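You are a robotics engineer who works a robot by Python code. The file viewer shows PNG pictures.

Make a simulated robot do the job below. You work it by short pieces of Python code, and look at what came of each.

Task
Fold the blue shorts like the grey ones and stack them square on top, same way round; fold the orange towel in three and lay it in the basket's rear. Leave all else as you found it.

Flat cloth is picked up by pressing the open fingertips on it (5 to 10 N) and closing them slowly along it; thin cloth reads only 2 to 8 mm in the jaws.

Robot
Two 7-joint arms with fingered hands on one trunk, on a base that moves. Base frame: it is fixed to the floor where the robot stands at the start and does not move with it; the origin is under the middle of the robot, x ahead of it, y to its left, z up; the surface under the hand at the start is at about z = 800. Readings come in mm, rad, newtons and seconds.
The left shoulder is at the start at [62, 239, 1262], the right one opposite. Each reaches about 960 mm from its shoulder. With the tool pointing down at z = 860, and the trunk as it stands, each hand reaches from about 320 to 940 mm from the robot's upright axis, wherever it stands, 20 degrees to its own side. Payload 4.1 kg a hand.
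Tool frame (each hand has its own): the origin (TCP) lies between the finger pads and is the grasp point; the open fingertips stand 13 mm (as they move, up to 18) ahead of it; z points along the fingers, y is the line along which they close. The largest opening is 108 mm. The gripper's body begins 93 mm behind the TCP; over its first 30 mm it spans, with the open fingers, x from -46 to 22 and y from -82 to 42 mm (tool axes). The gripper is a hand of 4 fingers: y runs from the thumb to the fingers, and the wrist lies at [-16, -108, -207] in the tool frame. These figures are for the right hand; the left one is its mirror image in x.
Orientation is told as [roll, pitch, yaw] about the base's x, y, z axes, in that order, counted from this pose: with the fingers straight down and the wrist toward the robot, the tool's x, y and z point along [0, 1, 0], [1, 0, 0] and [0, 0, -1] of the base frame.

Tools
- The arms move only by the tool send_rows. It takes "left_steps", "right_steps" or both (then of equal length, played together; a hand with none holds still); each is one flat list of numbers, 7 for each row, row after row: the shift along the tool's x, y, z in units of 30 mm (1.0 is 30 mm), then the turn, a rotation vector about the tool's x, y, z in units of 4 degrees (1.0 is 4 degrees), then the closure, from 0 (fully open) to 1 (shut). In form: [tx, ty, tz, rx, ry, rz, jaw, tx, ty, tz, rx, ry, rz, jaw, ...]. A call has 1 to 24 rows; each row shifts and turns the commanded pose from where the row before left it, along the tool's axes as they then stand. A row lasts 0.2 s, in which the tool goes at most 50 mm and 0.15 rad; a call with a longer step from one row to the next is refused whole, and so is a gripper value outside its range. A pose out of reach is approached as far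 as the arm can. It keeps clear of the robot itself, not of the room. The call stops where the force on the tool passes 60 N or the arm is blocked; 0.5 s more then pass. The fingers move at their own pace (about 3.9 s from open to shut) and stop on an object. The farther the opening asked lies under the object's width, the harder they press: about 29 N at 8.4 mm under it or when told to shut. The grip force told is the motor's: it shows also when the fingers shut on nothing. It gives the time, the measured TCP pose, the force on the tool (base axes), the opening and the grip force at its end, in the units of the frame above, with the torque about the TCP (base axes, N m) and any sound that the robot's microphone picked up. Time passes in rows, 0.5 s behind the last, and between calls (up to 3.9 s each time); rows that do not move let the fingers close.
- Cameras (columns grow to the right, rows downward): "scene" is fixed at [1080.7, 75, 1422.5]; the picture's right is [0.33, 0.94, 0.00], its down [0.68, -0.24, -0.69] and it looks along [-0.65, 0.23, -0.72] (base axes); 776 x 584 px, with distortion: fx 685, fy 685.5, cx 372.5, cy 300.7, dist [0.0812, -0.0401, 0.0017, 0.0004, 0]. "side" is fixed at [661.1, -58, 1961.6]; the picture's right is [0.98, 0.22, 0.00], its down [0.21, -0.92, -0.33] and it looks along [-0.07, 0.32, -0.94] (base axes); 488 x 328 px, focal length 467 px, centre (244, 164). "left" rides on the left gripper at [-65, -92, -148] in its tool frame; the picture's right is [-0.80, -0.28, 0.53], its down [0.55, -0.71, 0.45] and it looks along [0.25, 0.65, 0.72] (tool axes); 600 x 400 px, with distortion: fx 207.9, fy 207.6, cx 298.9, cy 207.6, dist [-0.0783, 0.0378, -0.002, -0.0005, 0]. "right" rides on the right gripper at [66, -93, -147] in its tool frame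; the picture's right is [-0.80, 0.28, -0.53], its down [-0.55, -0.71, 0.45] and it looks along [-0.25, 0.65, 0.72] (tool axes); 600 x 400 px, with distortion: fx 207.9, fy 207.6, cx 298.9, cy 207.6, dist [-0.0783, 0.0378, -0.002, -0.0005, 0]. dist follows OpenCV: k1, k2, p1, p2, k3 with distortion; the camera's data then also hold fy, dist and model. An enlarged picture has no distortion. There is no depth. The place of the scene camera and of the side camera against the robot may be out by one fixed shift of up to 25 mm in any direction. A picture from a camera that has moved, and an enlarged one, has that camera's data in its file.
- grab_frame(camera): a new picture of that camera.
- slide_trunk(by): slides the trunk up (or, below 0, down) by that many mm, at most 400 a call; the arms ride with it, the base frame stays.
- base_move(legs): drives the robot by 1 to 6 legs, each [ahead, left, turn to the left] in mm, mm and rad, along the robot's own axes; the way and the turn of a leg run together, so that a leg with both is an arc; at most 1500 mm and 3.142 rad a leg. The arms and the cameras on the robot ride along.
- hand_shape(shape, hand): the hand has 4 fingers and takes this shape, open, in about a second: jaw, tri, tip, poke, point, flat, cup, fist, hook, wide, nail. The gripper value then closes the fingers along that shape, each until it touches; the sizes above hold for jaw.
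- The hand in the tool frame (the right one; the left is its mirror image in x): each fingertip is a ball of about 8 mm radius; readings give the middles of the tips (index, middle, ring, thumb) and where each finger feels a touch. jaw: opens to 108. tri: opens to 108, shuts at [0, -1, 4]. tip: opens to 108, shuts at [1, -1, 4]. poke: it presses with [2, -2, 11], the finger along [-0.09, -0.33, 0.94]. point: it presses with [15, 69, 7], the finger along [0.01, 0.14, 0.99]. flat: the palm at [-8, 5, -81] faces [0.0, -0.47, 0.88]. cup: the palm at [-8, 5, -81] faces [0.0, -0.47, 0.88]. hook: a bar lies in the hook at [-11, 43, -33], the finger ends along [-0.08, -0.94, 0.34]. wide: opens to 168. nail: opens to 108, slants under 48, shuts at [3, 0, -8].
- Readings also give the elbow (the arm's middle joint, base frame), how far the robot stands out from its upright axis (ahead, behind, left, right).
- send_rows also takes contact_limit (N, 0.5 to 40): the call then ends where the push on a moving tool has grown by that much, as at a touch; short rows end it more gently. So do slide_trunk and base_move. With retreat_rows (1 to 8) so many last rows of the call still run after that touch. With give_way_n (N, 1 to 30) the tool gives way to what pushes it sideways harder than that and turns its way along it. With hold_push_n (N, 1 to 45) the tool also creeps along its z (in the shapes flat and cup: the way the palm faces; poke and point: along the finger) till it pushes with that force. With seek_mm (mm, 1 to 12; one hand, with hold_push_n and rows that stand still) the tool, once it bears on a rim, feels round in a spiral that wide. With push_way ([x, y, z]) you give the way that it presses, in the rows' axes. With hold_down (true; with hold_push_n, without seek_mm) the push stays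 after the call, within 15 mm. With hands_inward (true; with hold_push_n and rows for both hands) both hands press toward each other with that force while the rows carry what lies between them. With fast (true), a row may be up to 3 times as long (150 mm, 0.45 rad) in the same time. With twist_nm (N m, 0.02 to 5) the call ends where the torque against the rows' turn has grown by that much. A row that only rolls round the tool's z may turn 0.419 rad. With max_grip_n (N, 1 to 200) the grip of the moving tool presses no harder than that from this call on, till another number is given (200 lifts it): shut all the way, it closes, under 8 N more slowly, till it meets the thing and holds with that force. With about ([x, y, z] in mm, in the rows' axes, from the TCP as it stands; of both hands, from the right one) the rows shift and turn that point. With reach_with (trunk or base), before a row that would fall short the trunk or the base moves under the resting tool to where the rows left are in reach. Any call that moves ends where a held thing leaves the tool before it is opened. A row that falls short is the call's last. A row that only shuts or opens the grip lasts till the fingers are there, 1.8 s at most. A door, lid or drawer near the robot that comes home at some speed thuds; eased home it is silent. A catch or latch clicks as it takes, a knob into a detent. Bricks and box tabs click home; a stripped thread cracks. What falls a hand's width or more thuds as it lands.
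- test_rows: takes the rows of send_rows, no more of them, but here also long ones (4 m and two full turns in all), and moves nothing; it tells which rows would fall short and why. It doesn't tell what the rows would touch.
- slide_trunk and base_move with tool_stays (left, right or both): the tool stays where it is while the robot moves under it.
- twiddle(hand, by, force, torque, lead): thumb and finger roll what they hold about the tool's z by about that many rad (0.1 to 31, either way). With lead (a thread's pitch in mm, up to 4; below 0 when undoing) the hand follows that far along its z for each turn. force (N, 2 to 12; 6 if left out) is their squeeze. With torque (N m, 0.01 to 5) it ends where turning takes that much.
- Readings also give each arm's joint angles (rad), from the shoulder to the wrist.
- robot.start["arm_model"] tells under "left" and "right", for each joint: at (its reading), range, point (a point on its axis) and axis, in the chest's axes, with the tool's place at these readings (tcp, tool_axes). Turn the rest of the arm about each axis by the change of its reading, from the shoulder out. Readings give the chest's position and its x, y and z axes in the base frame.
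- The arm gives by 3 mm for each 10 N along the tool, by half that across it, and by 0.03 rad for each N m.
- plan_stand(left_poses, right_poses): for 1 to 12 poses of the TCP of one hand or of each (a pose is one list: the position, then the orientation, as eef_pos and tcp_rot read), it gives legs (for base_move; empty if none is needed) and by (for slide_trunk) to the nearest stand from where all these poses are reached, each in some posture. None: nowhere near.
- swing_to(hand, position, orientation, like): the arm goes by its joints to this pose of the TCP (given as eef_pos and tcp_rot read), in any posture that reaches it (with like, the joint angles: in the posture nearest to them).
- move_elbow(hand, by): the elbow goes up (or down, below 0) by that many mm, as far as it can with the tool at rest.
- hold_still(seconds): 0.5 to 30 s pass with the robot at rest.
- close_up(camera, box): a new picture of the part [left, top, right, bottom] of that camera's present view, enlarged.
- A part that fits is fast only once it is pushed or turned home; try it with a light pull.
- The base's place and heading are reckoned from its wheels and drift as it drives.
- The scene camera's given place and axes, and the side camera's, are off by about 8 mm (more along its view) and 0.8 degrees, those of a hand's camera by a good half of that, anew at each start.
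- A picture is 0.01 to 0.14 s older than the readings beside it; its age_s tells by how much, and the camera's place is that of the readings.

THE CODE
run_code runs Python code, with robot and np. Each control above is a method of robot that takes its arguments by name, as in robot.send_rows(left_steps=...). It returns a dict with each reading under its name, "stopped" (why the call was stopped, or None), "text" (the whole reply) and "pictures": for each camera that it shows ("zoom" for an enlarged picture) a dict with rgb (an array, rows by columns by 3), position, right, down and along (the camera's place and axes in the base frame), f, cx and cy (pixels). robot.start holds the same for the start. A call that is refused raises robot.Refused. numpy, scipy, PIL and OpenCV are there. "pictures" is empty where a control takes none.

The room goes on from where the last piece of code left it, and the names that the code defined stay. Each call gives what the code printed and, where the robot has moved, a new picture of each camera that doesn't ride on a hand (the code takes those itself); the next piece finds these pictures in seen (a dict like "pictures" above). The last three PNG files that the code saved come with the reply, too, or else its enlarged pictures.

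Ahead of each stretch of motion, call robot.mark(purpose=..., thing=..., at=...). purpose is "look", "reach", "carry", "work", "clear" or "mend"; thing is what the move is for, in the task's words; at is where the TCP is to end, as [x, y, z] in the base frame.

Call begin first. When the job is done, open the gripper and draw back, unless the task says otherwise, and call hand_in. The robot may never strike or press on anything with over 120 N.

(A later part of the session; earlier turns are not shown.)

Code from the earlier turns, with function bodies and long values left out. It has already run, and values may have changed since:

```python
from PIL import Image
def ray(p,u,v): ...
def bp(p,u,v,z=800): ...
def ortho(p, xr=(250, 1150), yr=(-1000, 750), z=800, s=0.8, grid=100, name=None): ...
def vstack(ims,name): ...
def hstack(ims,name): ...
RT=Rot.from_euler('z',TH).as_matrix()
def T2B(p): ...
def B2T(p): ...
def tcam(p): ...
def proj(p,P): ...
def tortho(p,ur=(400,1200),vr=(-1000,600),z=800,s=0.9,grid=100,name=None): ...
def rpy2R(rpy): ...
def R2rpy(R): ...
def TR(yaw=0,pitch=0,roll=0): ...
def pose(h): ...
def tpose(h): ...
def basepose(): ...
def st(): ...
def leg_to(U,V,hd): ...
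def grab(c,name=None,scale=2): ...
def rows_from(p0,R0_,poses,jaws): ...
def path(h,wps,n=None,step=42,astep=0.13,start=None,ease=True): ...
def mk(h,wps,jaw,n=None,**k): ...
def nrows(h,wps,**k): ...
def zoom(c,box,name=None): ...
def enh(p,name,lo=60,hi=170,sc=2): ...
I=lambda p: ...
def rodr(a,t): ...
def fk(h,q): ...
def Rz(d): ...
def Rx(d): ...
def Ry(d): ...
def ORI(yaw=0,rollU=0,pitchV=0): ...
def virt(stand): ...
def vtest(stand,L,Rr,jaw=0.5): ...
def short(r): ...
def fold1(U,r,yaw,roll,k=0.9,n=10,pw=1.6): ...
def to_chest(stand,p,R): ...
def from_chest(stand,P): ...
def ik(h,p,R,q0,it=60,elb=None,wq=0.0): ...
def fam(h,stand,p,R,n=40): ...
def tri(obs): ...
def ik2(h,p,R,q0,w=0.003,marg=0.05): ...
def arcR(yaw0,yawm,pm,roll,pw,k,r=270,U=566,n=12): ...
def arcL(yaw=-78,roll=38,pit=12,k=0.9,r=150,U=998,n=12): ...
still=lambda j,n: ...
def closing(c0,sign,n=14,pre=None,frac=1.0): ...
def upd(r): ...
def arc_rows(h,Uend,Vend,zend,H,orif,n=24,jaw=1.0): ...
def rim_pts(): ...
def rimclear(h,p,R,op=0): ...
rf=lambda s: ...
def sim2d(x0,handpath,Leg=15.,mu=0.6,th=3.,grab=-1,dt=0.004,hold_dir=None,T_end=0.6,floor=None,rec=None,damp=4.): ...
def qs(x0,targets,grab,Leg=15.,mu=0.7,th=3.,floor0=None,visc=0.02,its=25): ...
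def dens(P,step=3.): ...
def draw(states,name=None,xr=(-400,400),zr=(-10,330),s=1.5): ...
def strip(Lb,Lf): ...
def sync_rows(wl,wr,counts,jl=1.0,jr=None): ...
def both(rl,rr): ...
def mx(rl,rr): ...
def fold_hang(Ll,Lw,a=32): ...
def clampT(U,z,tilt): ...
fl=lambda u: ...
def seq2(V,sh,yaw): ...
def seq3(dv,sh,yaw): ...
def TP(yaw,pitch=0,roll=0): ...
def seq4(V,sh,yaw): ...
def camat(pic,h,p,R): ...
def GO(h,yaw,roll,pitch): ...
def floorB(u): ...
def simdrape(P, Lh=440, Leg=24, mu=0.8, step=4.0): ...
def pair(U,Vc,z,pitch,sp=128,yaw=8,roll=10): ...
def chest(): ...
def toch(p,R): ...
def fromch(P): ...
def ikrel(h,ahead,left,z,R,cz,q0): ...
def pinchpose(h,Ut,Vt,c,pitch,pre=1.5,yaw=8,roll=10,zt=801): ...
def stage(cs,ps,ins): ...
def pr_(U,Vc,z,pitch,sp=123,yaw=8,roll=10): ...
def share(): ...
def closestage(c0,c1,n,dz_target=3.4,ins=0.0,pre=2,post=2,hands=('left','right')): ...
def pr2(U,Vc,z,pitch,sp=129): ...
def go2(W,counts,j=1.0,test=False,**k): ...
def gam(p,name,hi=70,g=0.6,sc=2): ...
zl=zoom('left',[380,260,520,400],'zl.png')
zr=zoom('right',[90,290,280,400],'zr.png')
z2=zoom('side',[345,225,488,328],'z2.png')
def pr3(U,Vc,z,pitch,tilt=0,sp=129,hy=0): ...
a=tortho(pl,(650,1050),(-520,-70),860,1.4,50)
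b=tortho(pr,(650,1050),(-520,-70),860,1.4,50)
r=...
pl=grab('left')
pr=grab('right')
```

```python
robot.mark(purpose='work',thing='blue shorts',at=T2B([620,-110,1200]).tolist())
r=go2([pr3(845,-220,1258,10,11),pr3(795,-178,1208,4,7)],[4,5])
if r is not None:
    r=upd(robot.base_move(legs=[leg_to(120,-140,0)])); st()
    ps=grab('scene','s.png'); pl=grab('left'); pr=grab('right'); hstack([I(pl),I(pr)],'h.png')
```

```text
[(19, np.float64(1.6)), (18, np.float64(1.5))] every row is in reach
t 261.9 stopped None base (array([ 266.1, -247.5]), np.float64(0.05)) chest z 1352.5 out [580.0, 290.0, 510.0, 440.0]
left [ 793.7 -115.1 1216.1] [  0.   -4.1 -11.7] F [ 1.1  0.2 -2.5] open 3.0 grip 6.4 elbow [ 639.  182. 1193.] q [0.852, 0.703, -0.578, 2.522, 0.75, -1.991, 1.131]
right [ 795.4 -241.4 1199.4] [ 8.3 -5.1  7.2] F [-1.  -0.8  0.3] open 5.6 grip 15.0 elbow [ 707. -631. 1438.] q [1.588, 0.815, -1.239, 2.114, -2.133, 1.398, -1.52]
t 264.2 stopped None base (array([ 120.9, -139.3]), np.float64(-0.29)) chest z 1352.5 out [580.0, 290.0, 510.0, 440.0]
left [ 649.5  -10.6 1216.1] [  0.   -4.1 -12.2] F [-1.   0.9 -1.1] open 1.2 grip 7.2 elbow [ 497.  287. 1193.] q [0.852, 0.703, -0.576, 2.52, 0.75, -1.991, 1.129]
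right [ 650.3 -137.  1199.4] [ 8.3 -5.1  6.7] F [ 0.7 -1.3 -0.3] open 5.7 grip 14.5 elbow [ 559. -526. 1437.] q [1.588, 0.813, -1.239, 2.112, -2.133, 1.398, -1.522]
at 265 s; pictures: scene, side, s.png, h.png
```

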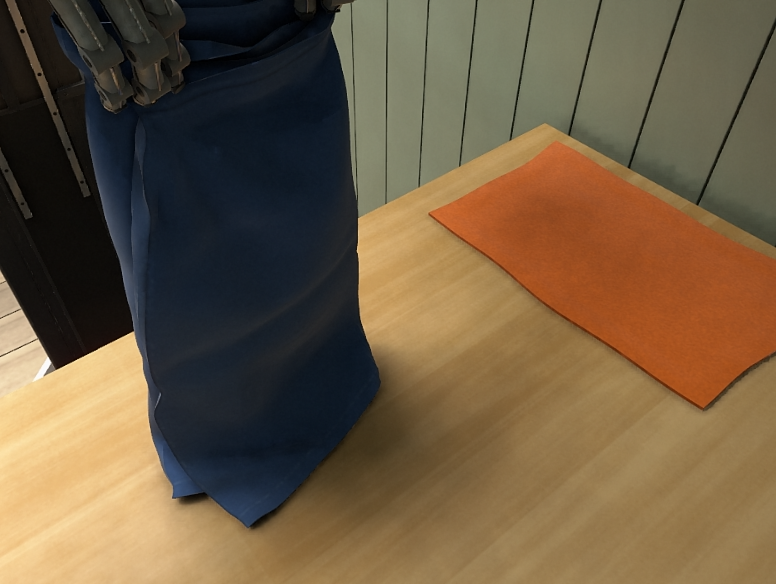

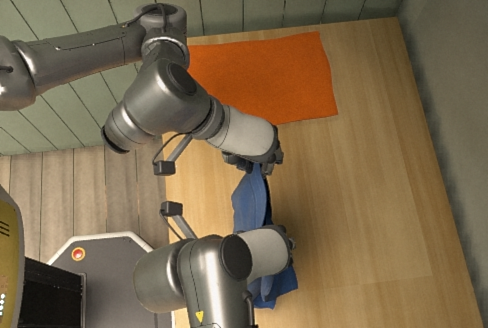

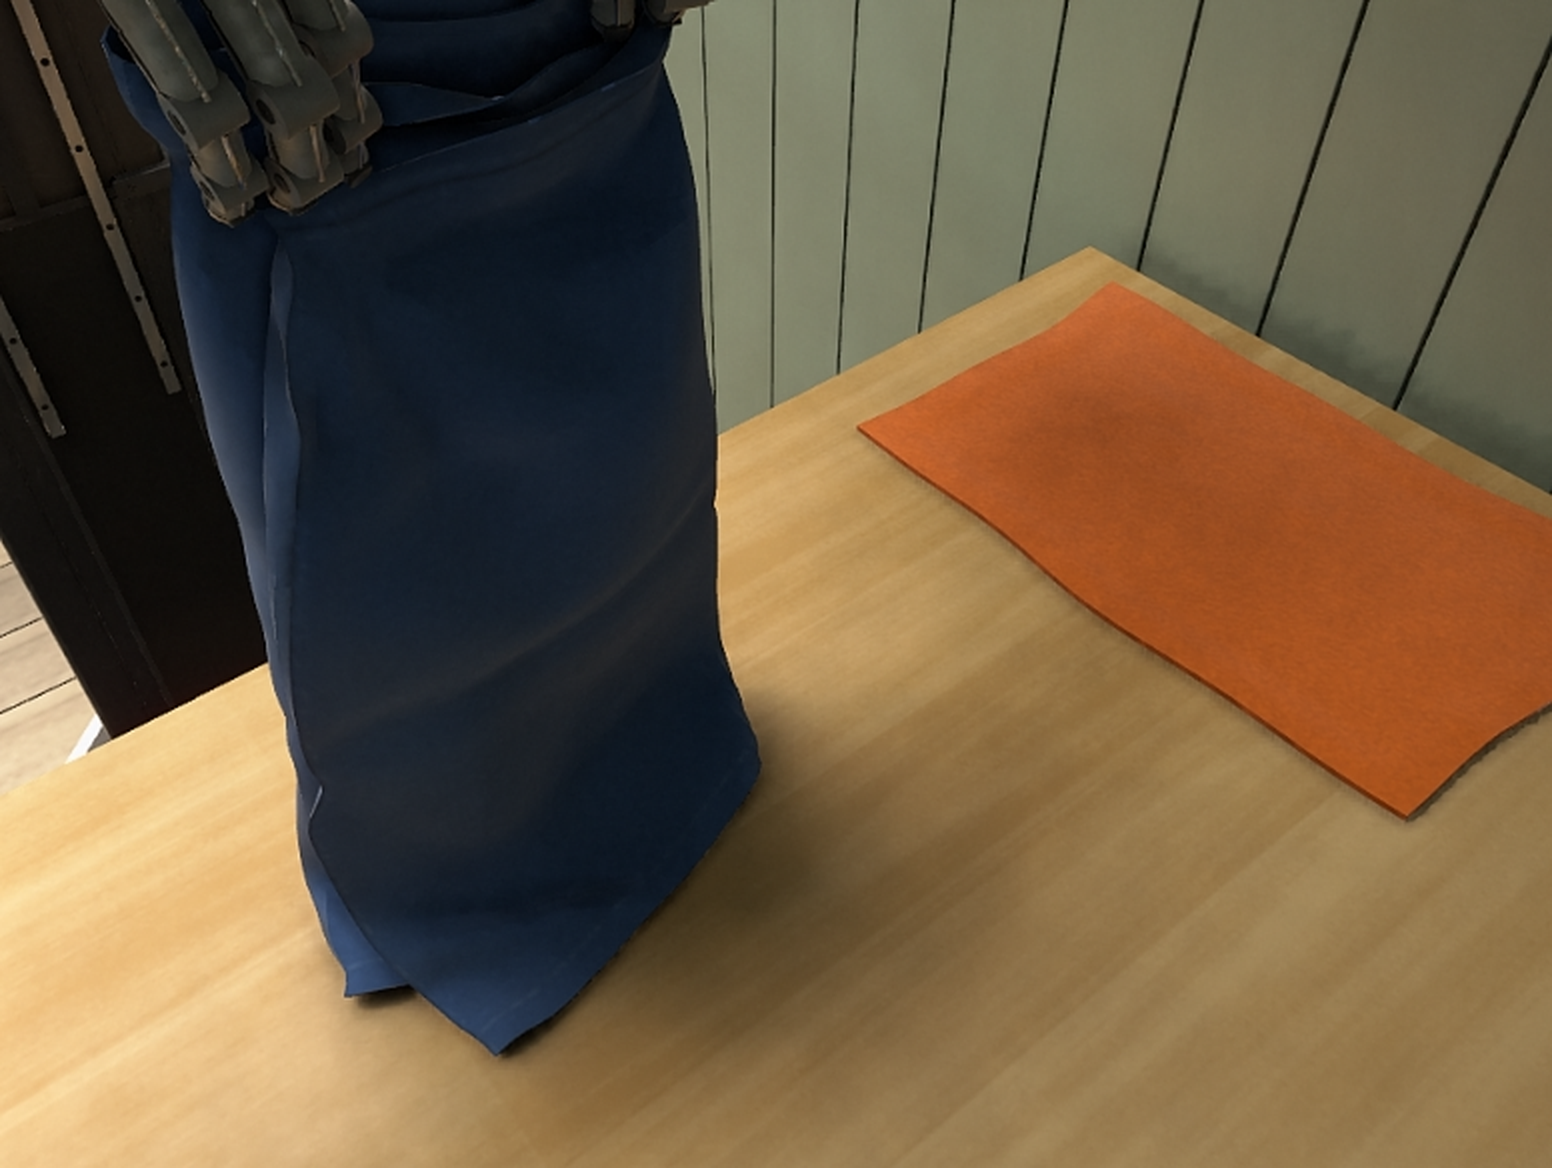

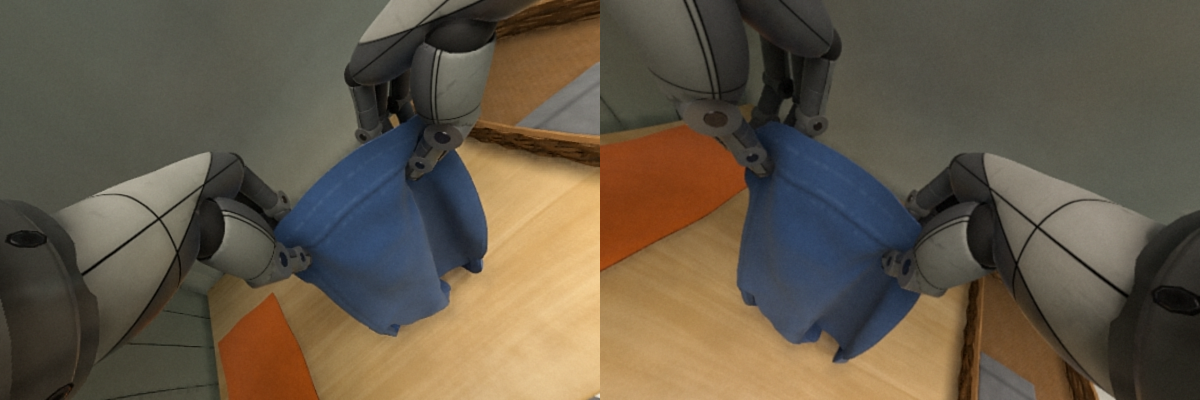

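```python
for n,uv in [('upper outer',(250,526)),('upper inner',(380,385)),('under outer',(173,497)),('under hem',(206,493))]: print(n,B2T(bp(ps,*uv,805)).round())
zl=zoom('left',[350,200,510,350]); zr=zoom('right',[120,230,300,380]); hstack([I(zl),I(zr)],'h.png')
a=tortho(pl,(500,850),(-320,100),805,1.5,50); b=tortho(pr,(500,850),(-320,100),805,1.5,50)
hstack([a if isinstance(a,Image.Image) else Image.fromarray(a), b if isinstance(b,Image.Image) else Image.fromarray(b)],'o.png')
z1=zoom('scene',[30,0,230,150]); gam(z1,'z1.png',sc=1)
```

```text
upper outer [ 739. -189.  805.]
upper inner [688.   9. 805.]
under outer [ 667. -232.  805.]
under hem [ 683. -205.  805.]
at 265 s; pictures: h.png, o.png, z1.png
```

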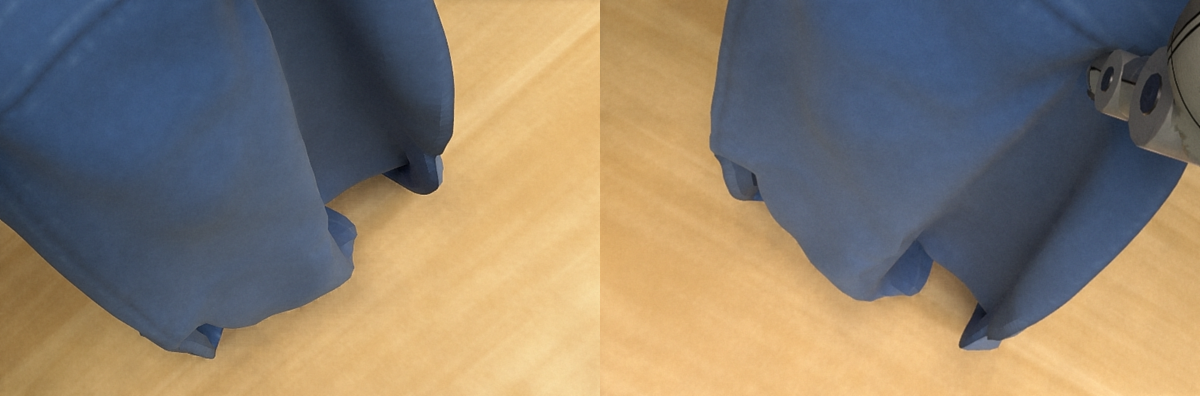

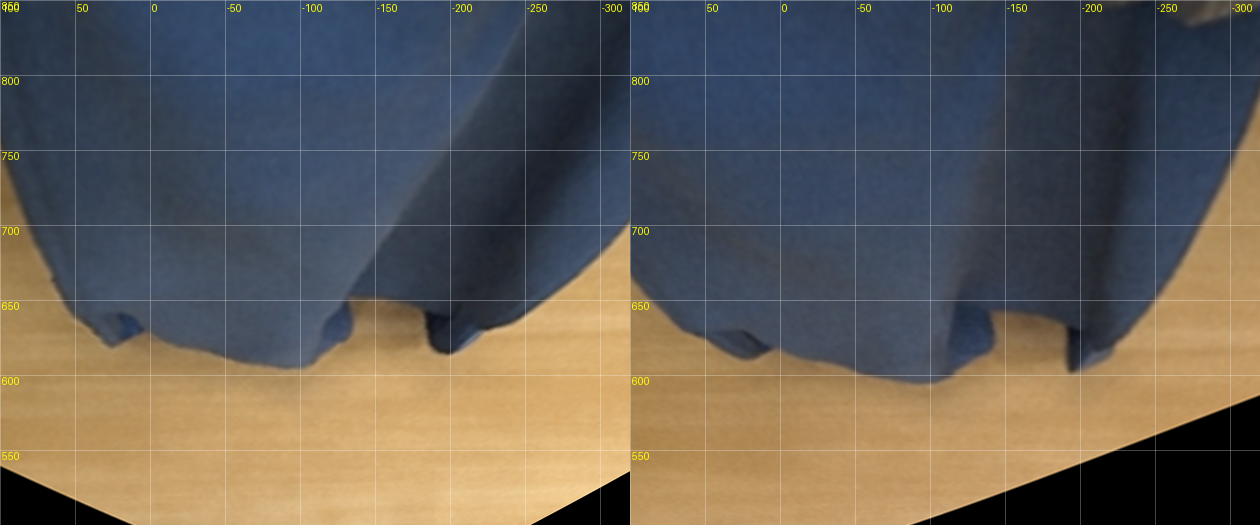

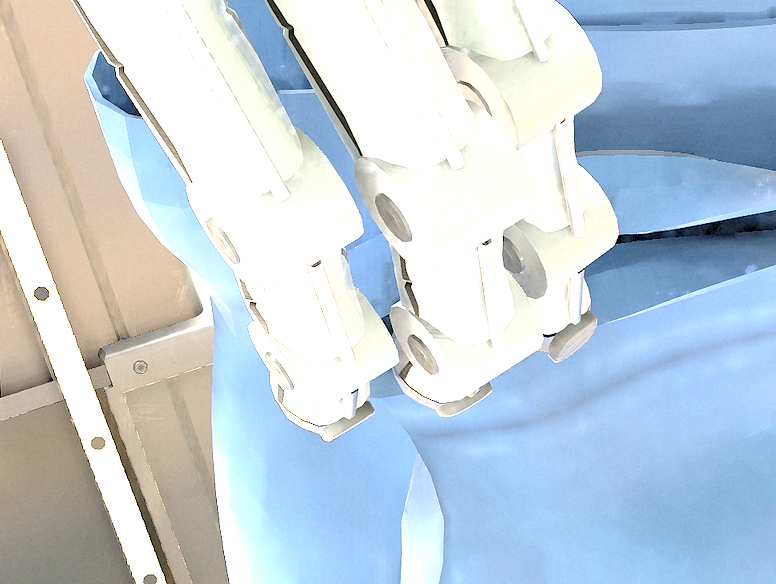

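```python
robot.mark(purpose='work',thing='blue shorts',at=T2B([480,-138,1130]).tolist())
r=upd(robot.base_move(legs=[leg_to(-90,-90,0)],tool_stays='both')); st()
r=go2([pr3(570,-74,1175,10,3),pr3(480,-74,1125,14,0)],[4,5])
ps=grab('scene','s.png'); pl=grab('left'); pr=grab('right'); hstack([I(pl),I(pr)],'h.png'); pd=grab('side')
tortho(ps,(400,850),(-330,150),806,1.5,50,'o.png')
```

```text
t 270.9 stopped None base (array([-87.1, -88.5]), np.float64(0.45)) chest z 1352.5 out [790.0, 290.0, 430.0, 460.0]
left [ 649.1   -9.3 1215.9] [  0.   -4.  -11.7] F [-1.6  0.7 -1.7] open 0.0 grip 6.6 elbow [ 344.  260. 1241.] q [1.093, 0.545, -0.684, 1.759, 0.672, -1.602, 0.831]
right [ 650.  -135.7 1199.1] [ 8.3 -5.1  7.2] F [ 0.  -0.9 -1.3] open 5.7 grip 15.1 elbow [ 351. -481. 1410.] q [1.511, 0.812, -1.25, 1.449, -1.984, 1.033, -2.145]
[(23, np.float64(1.8)), (21, np.float64(1.8))] every row is in reach
t 273.5 stopped None base (array([-87.1, -88.5]), np.float64(0.45)) chest z 1353.1 out [620.0, 290.0, 490.0, 480.0]
left [ 479.9   -8.7 1124.4] [ -4.7 -15.2 -12.3] F [ 0.2  0.7 -1.4] open 0.0 grip 7.2 elbow [ 227.  324. 1111.] q [0.628, 0.613, -0.801, 2.365, 0.227, -1.588, 1.047]
right [ 480.1 -137.8 1124.5] [  0.6 -14.1   7.3] F [ 0.3 -1.7 -1. ] open 6.2 grip 15.3 elbow [ 346. -497. 1389.] q [1.449, 0.841, -1.351, 2.164, -2.485, 1.428, -1.529]
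at 274 s; pictures: scene, side, s.png, h.png, o.png
```

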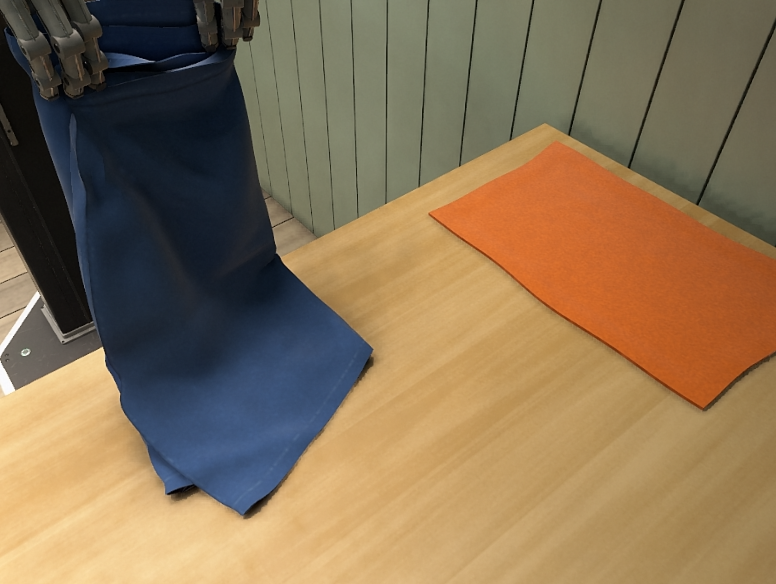

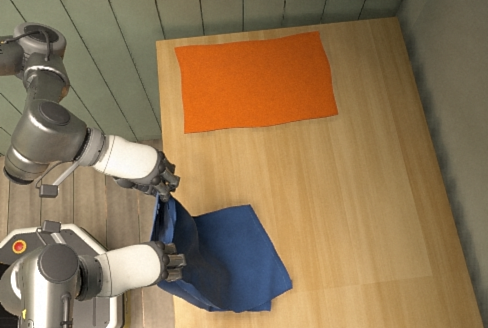

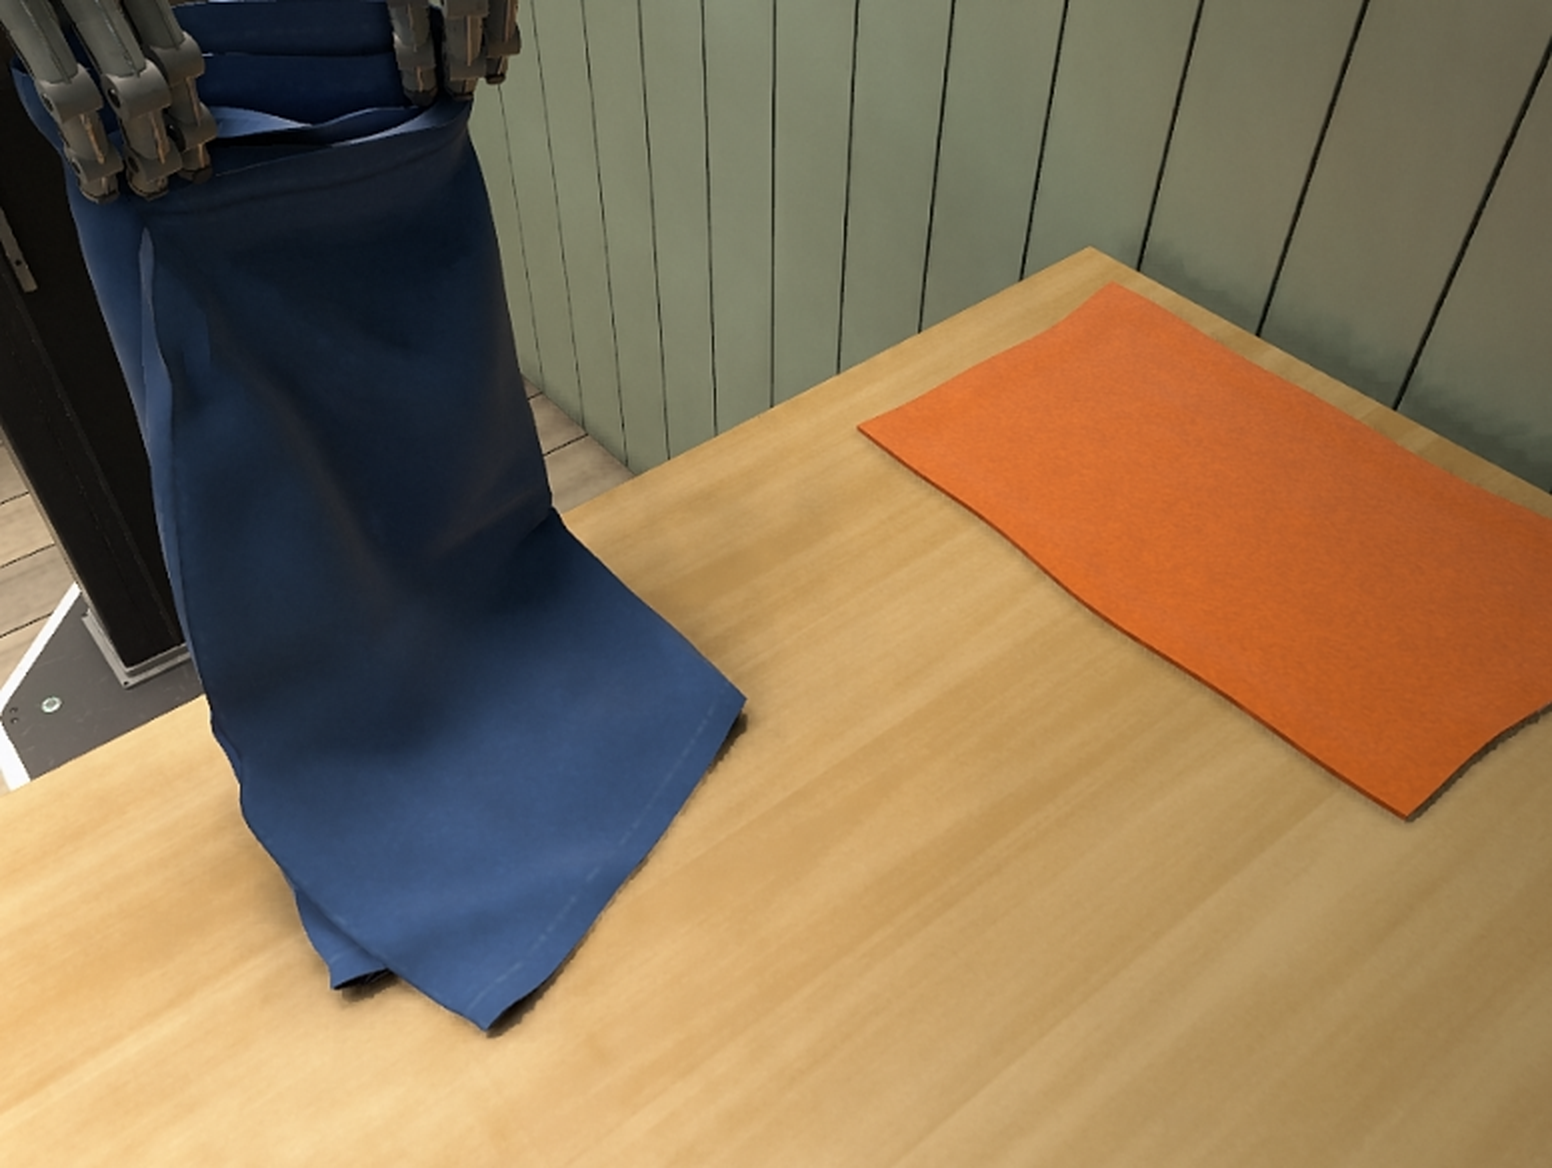

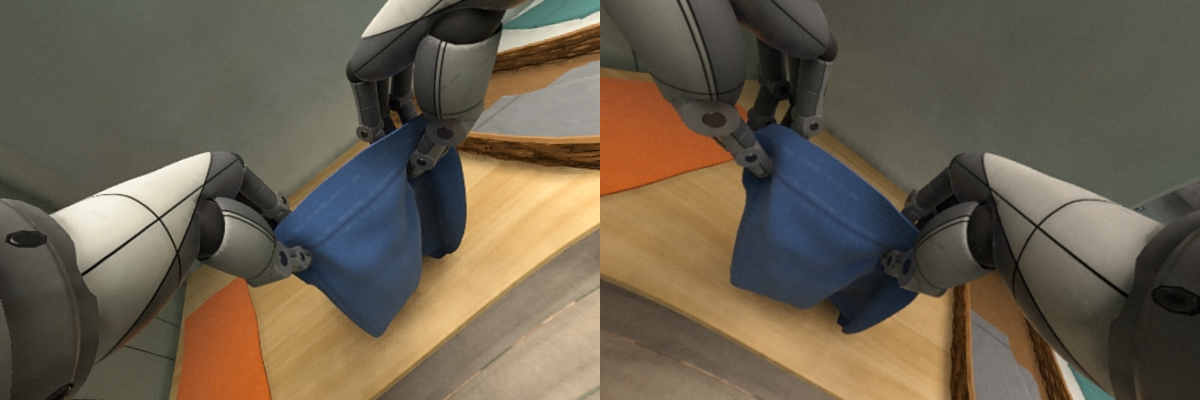

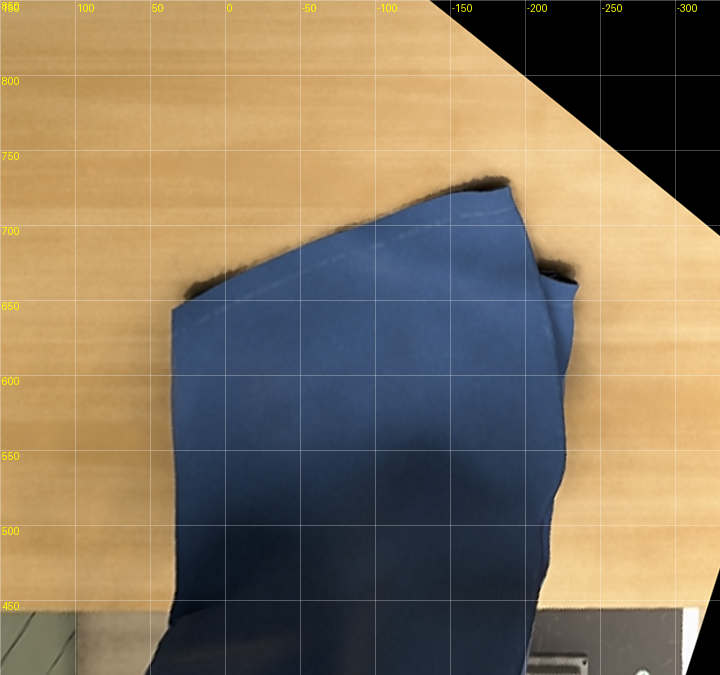

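```python
W=[pr3(555,-62,1215,14,3),pr3(650,-45,1305,16,9)]
go2(W,[4,5],test=True)
seq=[(1022,-25,1305,16,9),(1062,-25,1290,18,10),(1050,-25,1245,18,10),(985,-20,1185,18,9),(880,-10,1130,16,6)]
WW=[pr3(*s) for s in seq]
print(short(vtest((285,-60,0,1353),[W[0][0]]*0+[w[0] for w in WW],[w[1] for w in WW])))
seq=[(880,-10,1130,16,6),(760,0,1060,25,3),(620,10,980,35,0)]
WW=[pr3(*s) for s in seq]
print(short(vtest((60,-40,0,1353),[w[0] for w in WW],[w[1] for w in WW])))
for cz in (1353,1250,1150):
  for bu in (-200,-280):
    seq=[(560,10,950,35,0),(470,10,860,50,0),(425,10,815,60,0),(390,10,790,60,0)]
    WW=[pr3(*s) for s in seq]
    print(cz,bu,short(vtest((bu,-20,0,cz),[w[0] for w in WW],[w[1] for w in WW]))[:300])
```

```text
[(31, np.float64(1.3)), (30, np.float64(1.3))] every row is in reach
every row is in reach
every row is in reach
1353 -200 right hand would fall short: row 2, 3, 4 (row 2: joint 3, 5 at its end (1 is at the shoulder); short by 85.0 mm and 0.175 rad; another posture of the arm reaches the last pose; )
1353 -280 right hand would fall short: row 2, 3, 4 (row 2: joint 3, 5 at its end (1 is at the shoulder); short by 96.0 mm and 0.209 rad; another posture of the arm reaches the last pose; )
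1250 -200 right hand would fall short: row 3, 4 (row 3: joint 3, 5 at its end (1 is at the shoulder); short by 64.0 mm and 0.175 rad; another posture of the arm reaches the last pose; )
1250 -280 right hand would fall short: row 2, 3, 4 (row 2: joint 3, 5 at its end (1 is at the shoulder); short by 43.0 mm and 0.087 rad; another posture of the arm reaches the last pose; )
1150 -200 every row is in reach
1150 -280 right hand would fall short: row 3, 4 (row 3: joint 3, 5 at its end (1 is at the shoulder); short by 32.0 mm and 0.087 rad; another posture of the arm reaches the last pose; )
at 274 s; pictures: scene, side
```

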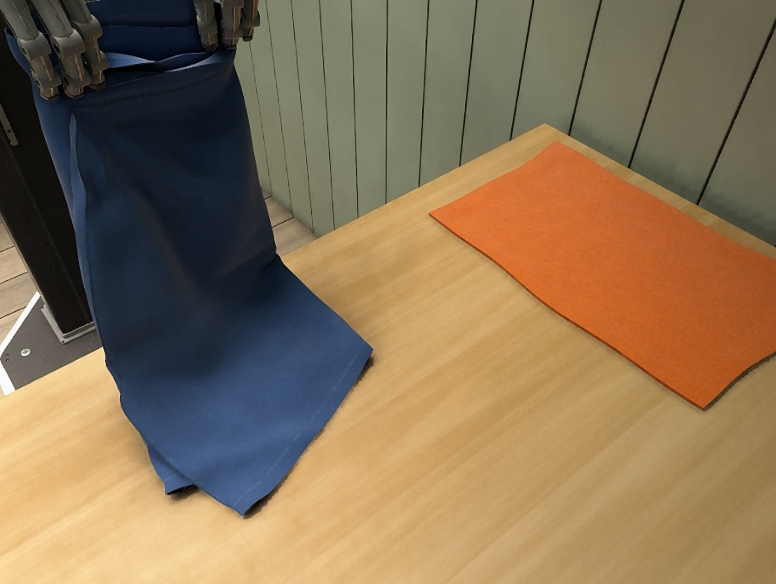

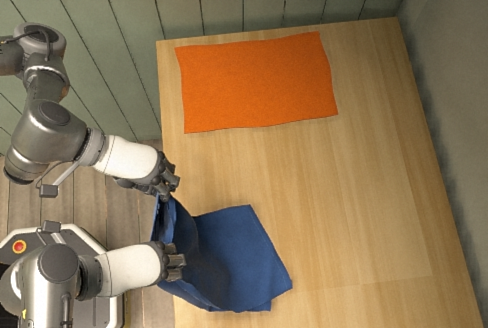

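```python
robot.mark(purpose='mend',thing='blue shorts',at=T2B([880,-75,1125]).tolist())
r=go2(W,[4,5])
r=upd(robot.base_move(legs=[leg_to(285,-60,0)])); st()
W=[pr3(*s) for s in [(1062,-22,1290,18,10),(1048,-22,1245,18,10),(985,-18,1180,18,9),(885,-10,1125,16,6)]]
r=go2(W,[4,3,4,5])
ps=grab('scene'); pl=grab('left'); pr=grab('right'); hstack([I(pl),I(pr)],'h.png'); pd=grab('side','d.png')
```

```text
[(31, np.float64(1.3)), (30, np.float64(1.3))] every row is in reach
t 277.0 stopped None base (array([-87.1, -88.5]), np.float64(0.45)) chest z 1352.4 out [790.0, 290.0, 450.0, 460.0]
left [ 646.7   20.  1314.2] [  4.3 -15.6 -12.5] F [-1.2  0.6 -2.9] open 0.0 grip 7.1 elbow [ 346.  284. 1276.] q [1.152, 0.632, -0.627, 1.887, 0.607, -1.628, 0.808]
right [ 652.5 -108.4 1295.7] [  8.7 -17.3   7.1] F [ 0.4 -0.8 -1.8] open 6.2 grip 14.8 elbow [ 347. -476. 1452.] q [1.62, 0.834, -1.196, 1.553, -2.124, 1.066, -2.011]
t 280.8 stopped None base (array([274.3, -63.7]), np.float64(-0.58)) chest z 1352.4 out [790.0, 290.0, 450.0, 460.0]
left [1009.8   36.9 1314.7] [  4.3 -15.6 -13.2] F [ 0.6  0.1 -1. ] open 0.0 grip 7.4 elbow [ 712.  305. 1276.] q [1.154, 0.63, -0.627, 1.887, 0.607, -1.628, 0.808]
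right [1014.1  -91.5 1295.6] [  8.7 -17.3   6.4] F [ 0.2 -0.9 -0.9] open 5.6 grip 14.7 elbow [ 703. -456. 1452.] q [1.62, 0.834, -1.196, 1.553, -2.124, 1.068, -2.009]
[(25, np.float64(0.7)), (25, np.float64(0.7))] every row is in reach
t 284.9 stopped None base (array([274.2, -63.6]), np.float64(-0.58)) chest z 1352.3 out [660.0, 290.0, 520.0, 450.0]
left [ 883.8   54.3 1130.8] [  1.8 -16.2 -12.6] F [ 0.1 -0.8 -2.6] open 0.0 grip 6.9 elbow [ 600.  367. 1133.] q [0.661, 0.681, -0.763, 2.29, 0.246, -1.555, 0.97]
right [ 887.5  -73.9 1117.5] [  6.  -16.9   7.3] F [ 0.3 -1.4 -1.1] open 6.2 grip 15.2 elbow [ 711. -459. 1356.] q [1.381, 0.764, -1.292, 2.011, -2.569, 1.302, -1.578]
at 286 s; pictures: scene, side, h.png, d.png
```

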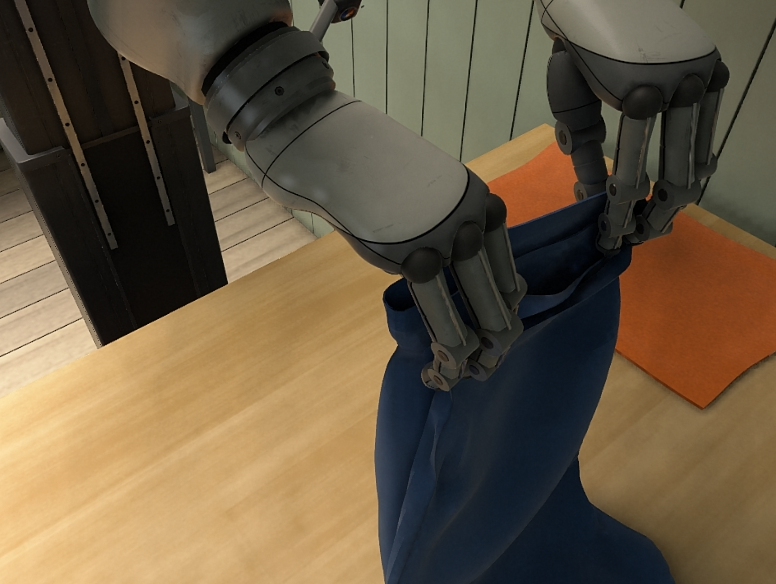

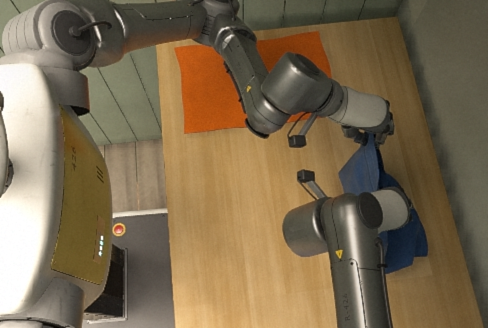

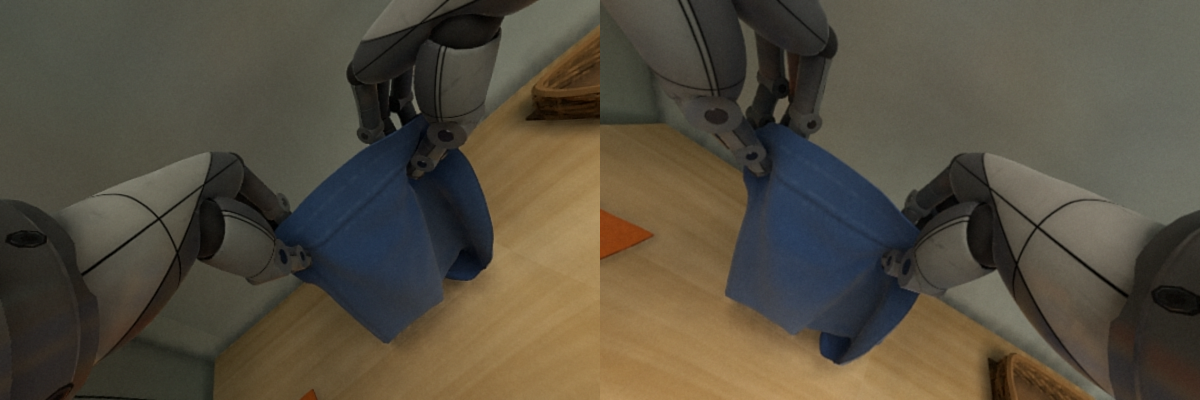

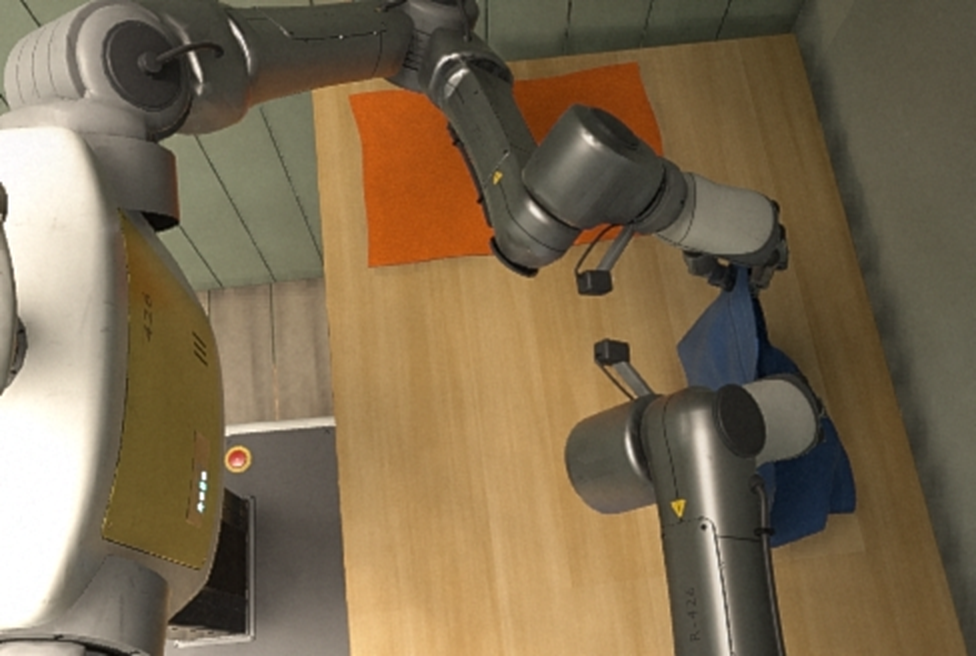

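```python
robot.mark(purpose='mend',thing='blue shorts',at=T2B([670,-60,905]).tolist())
r=upd(robot.base_move(legs=[leg_to(95,-45,0)],tool_stays='both')); st()
W=[pr3(*s) for s in [(780,0,1030,22,3),(668,5,910,30,0)]]
r=go2(W,[5,6])
ps=grab('scene','s.png'); pl=grab('left'); pr=grab('right'); hstack([I(pl),I(pr)],'h.png'); pd=grab('side','d.png')
```

```text
t 290.7 stopped None base (array([ 93.1, -50.3]), np.float64(0.28)) chest z 1352.9 out [840.0, 290.0, 450.0, 430.0]
left [ 884.3   55.6 1131.4] [  1.2 -16.2 -12.3] F [-0.9  0.2 -0.6] open 0.0 grip 6.9 elbow [ 493.  320. 1180.] q [0.916, 0.541, -0.756, 1.66, 0.38, -1.22, 0.808]
right [ 888.   -72.7 1118. ] [  5.9 -16.6   7.6] F [-0.2 -0.5 -1. ] open 5.5 grip 14.9 elbow [ 549. -405. 1359.] q [1.417, 0.688, -1.312, 1.367, -2.367, 0.859, -1.963]
[(29, np.float64(1.4)), (29, np.float64(1.4))] every row is in reach
t 294.2 stopped None base (array([ 93.1, -50.3]), np.float64(0.4)) chest z 1352.2 out [610.0, 290.0, 480.0, 310.0]
left [667.1  69.9 910.8] [ -0.8 -30.7 -14.1] F [-1.1  0.6 -0.6] open 0.0 grip 7.0 elbow [ 225.  356. 1011.] q [0.103, 0.508, -0.805, 1.883, -0.539, -0.712, 1.094]
right [667.9 -58.6 909.8] [ -2.  -30.    8.2] F [ 1.2 -0.7 -0.6] open 6.1 grip 14.9 elbow [ 557. -182. 1350.] q [1.642, 0.098, -2.325, 1.82, -2.861, 1.51, -0.492]
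at 294 s; pictures: scene, side, s.png, h.png, d.png
```

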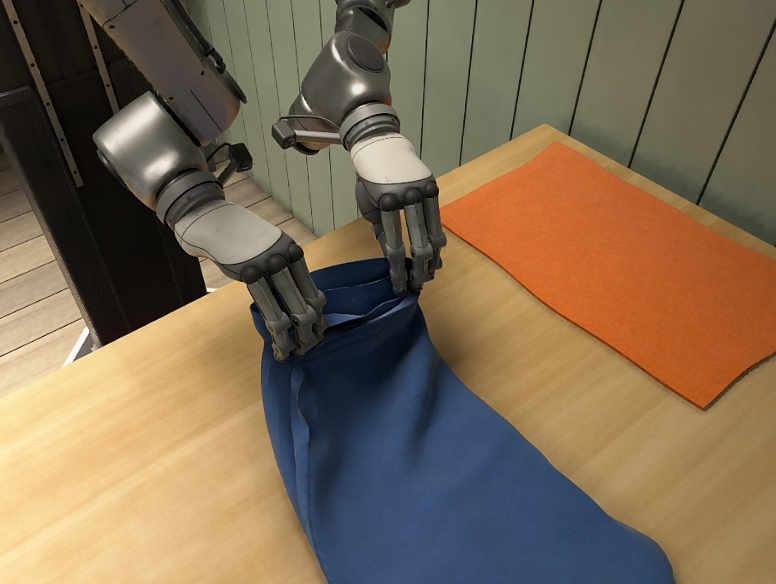

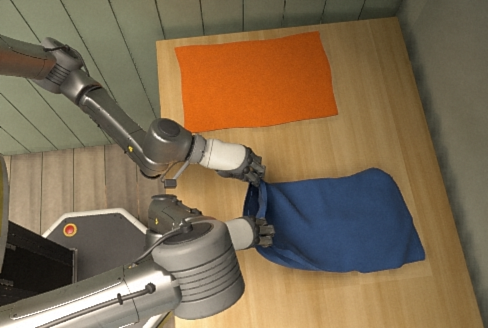

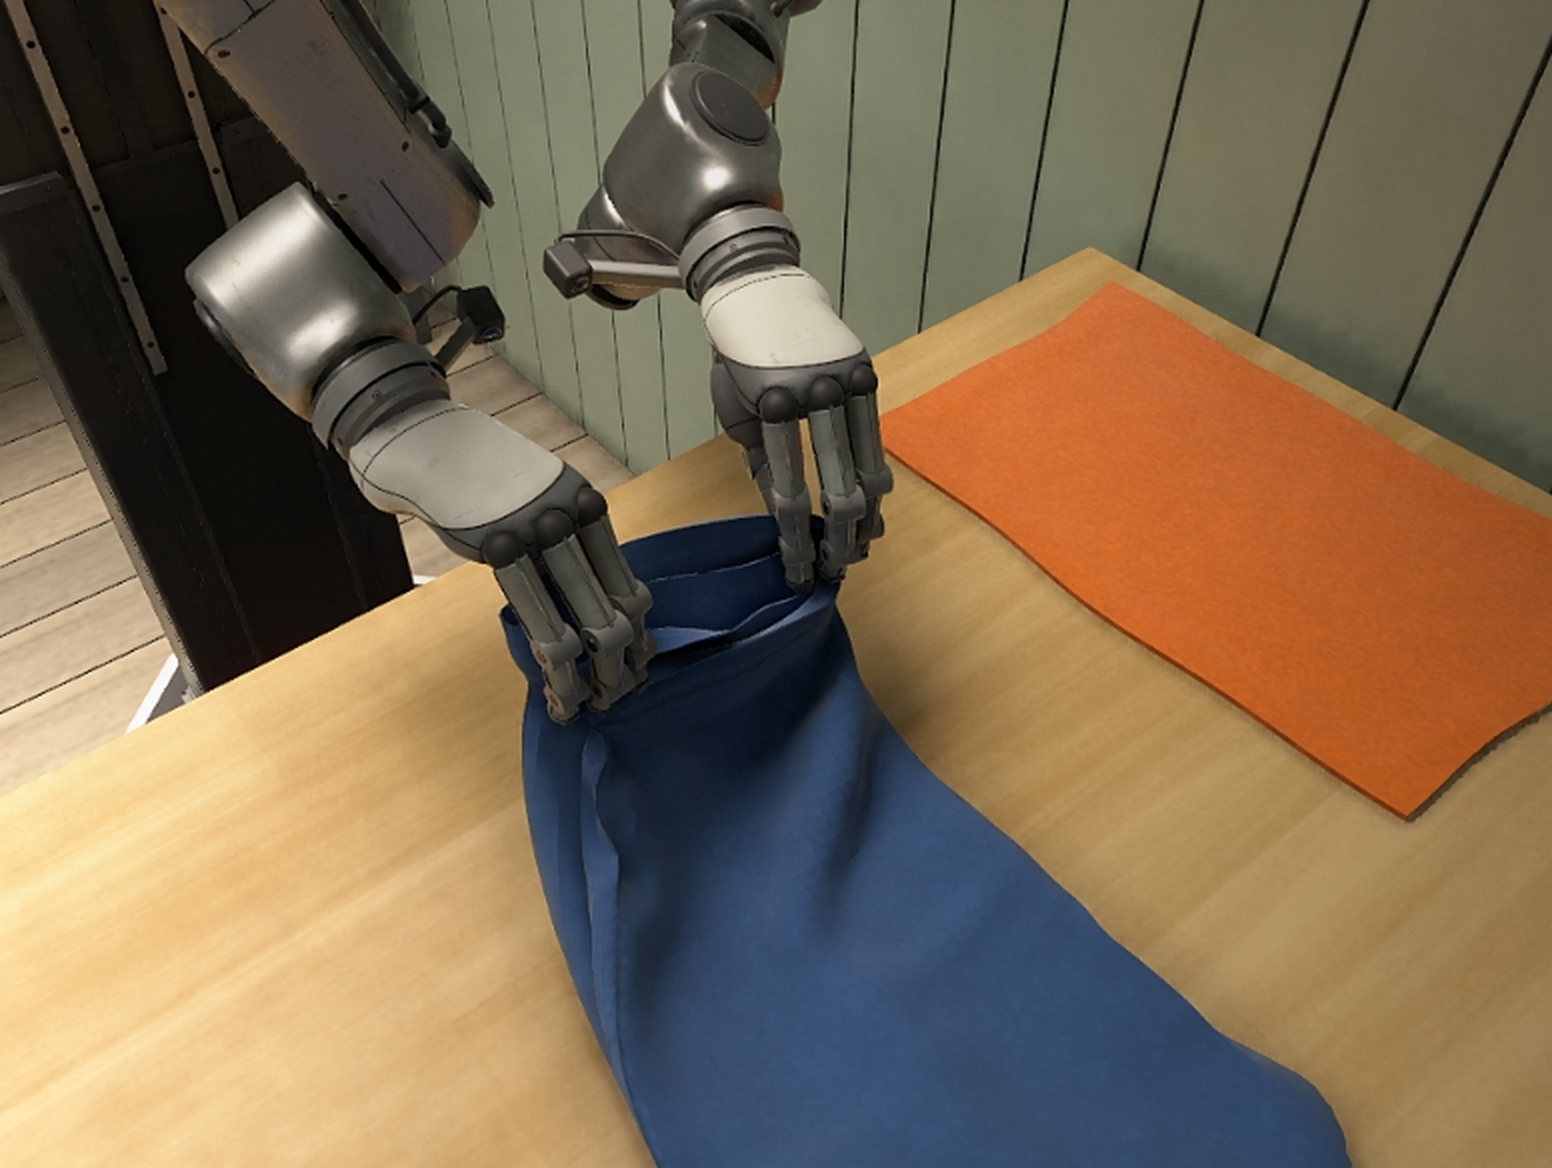

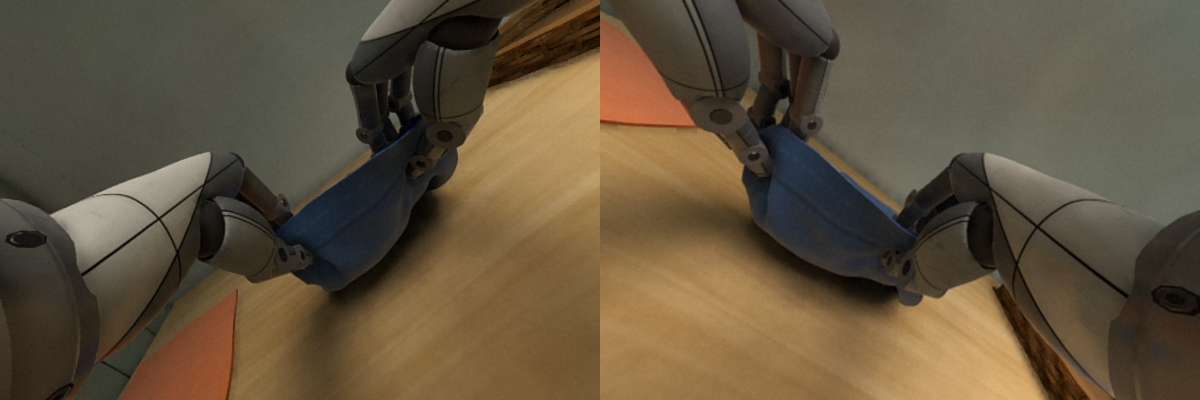

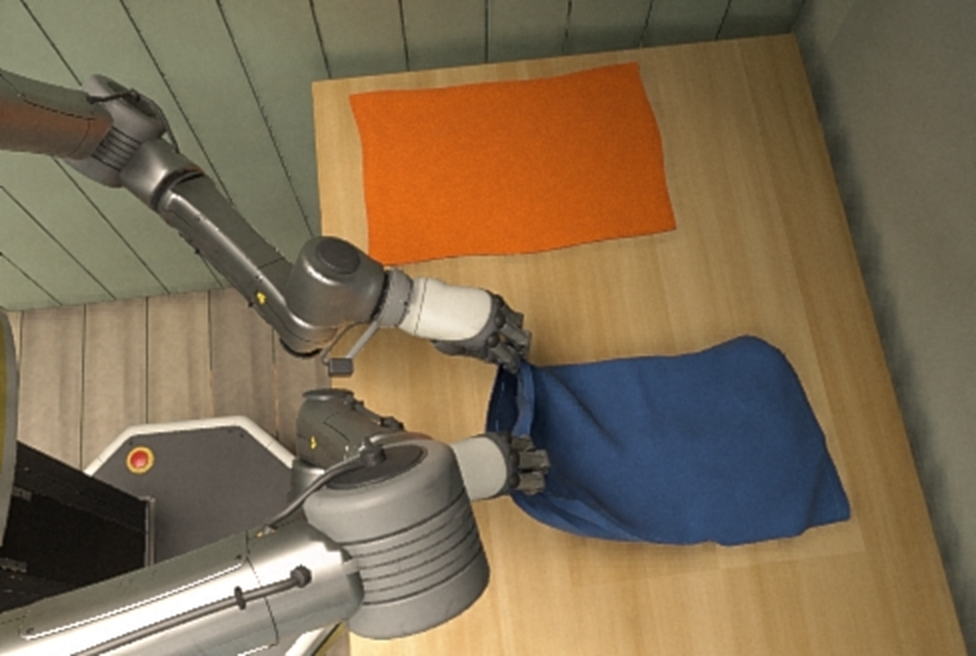

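```python
robot.mark(purpose='mend',thing='blue shorts',at=T2B([462,-58,850]).tolist())
r=upd(robot.base_move(legs=[leg_to(-90,-50,0.2)])); st()
ps=grab('scene','s.png'); z2=zoom('side',[140,140,400,315],'z2.png')
tortho(z2,(400,1000),(-250,200),806,1.5,50,'o.png')
```

```text
t 296.4 stopped None base (array([-87.7, -49.2]), np.float64(0.22)) chest z 1352.2 out [610.0, 290.0, 480.0, 310.0]
left [485.2  69.3 910.4] [ -0.8 -30.7 -14.3] F [-0.8  0.2 -1.3] open 0.0 grip 6.6 elbow [  44.  356. 1011.] q [0.105, 0.506, -0.805, 1.881, -0.539, -0.71, 1.094]
right [485.1 -59.3 909.5] [ -2.  -30.    7.9] F [ 1.8  0.2 -0.7] open 6.4 grip 15.0 elbow [ 373. -183. 1350.] q [1.642, 0.098, -2.325, 1.819, -2.861, 1.508, -0.492]
at 297 s; pictures: scene, side, s.png, z2.png, o.png
```

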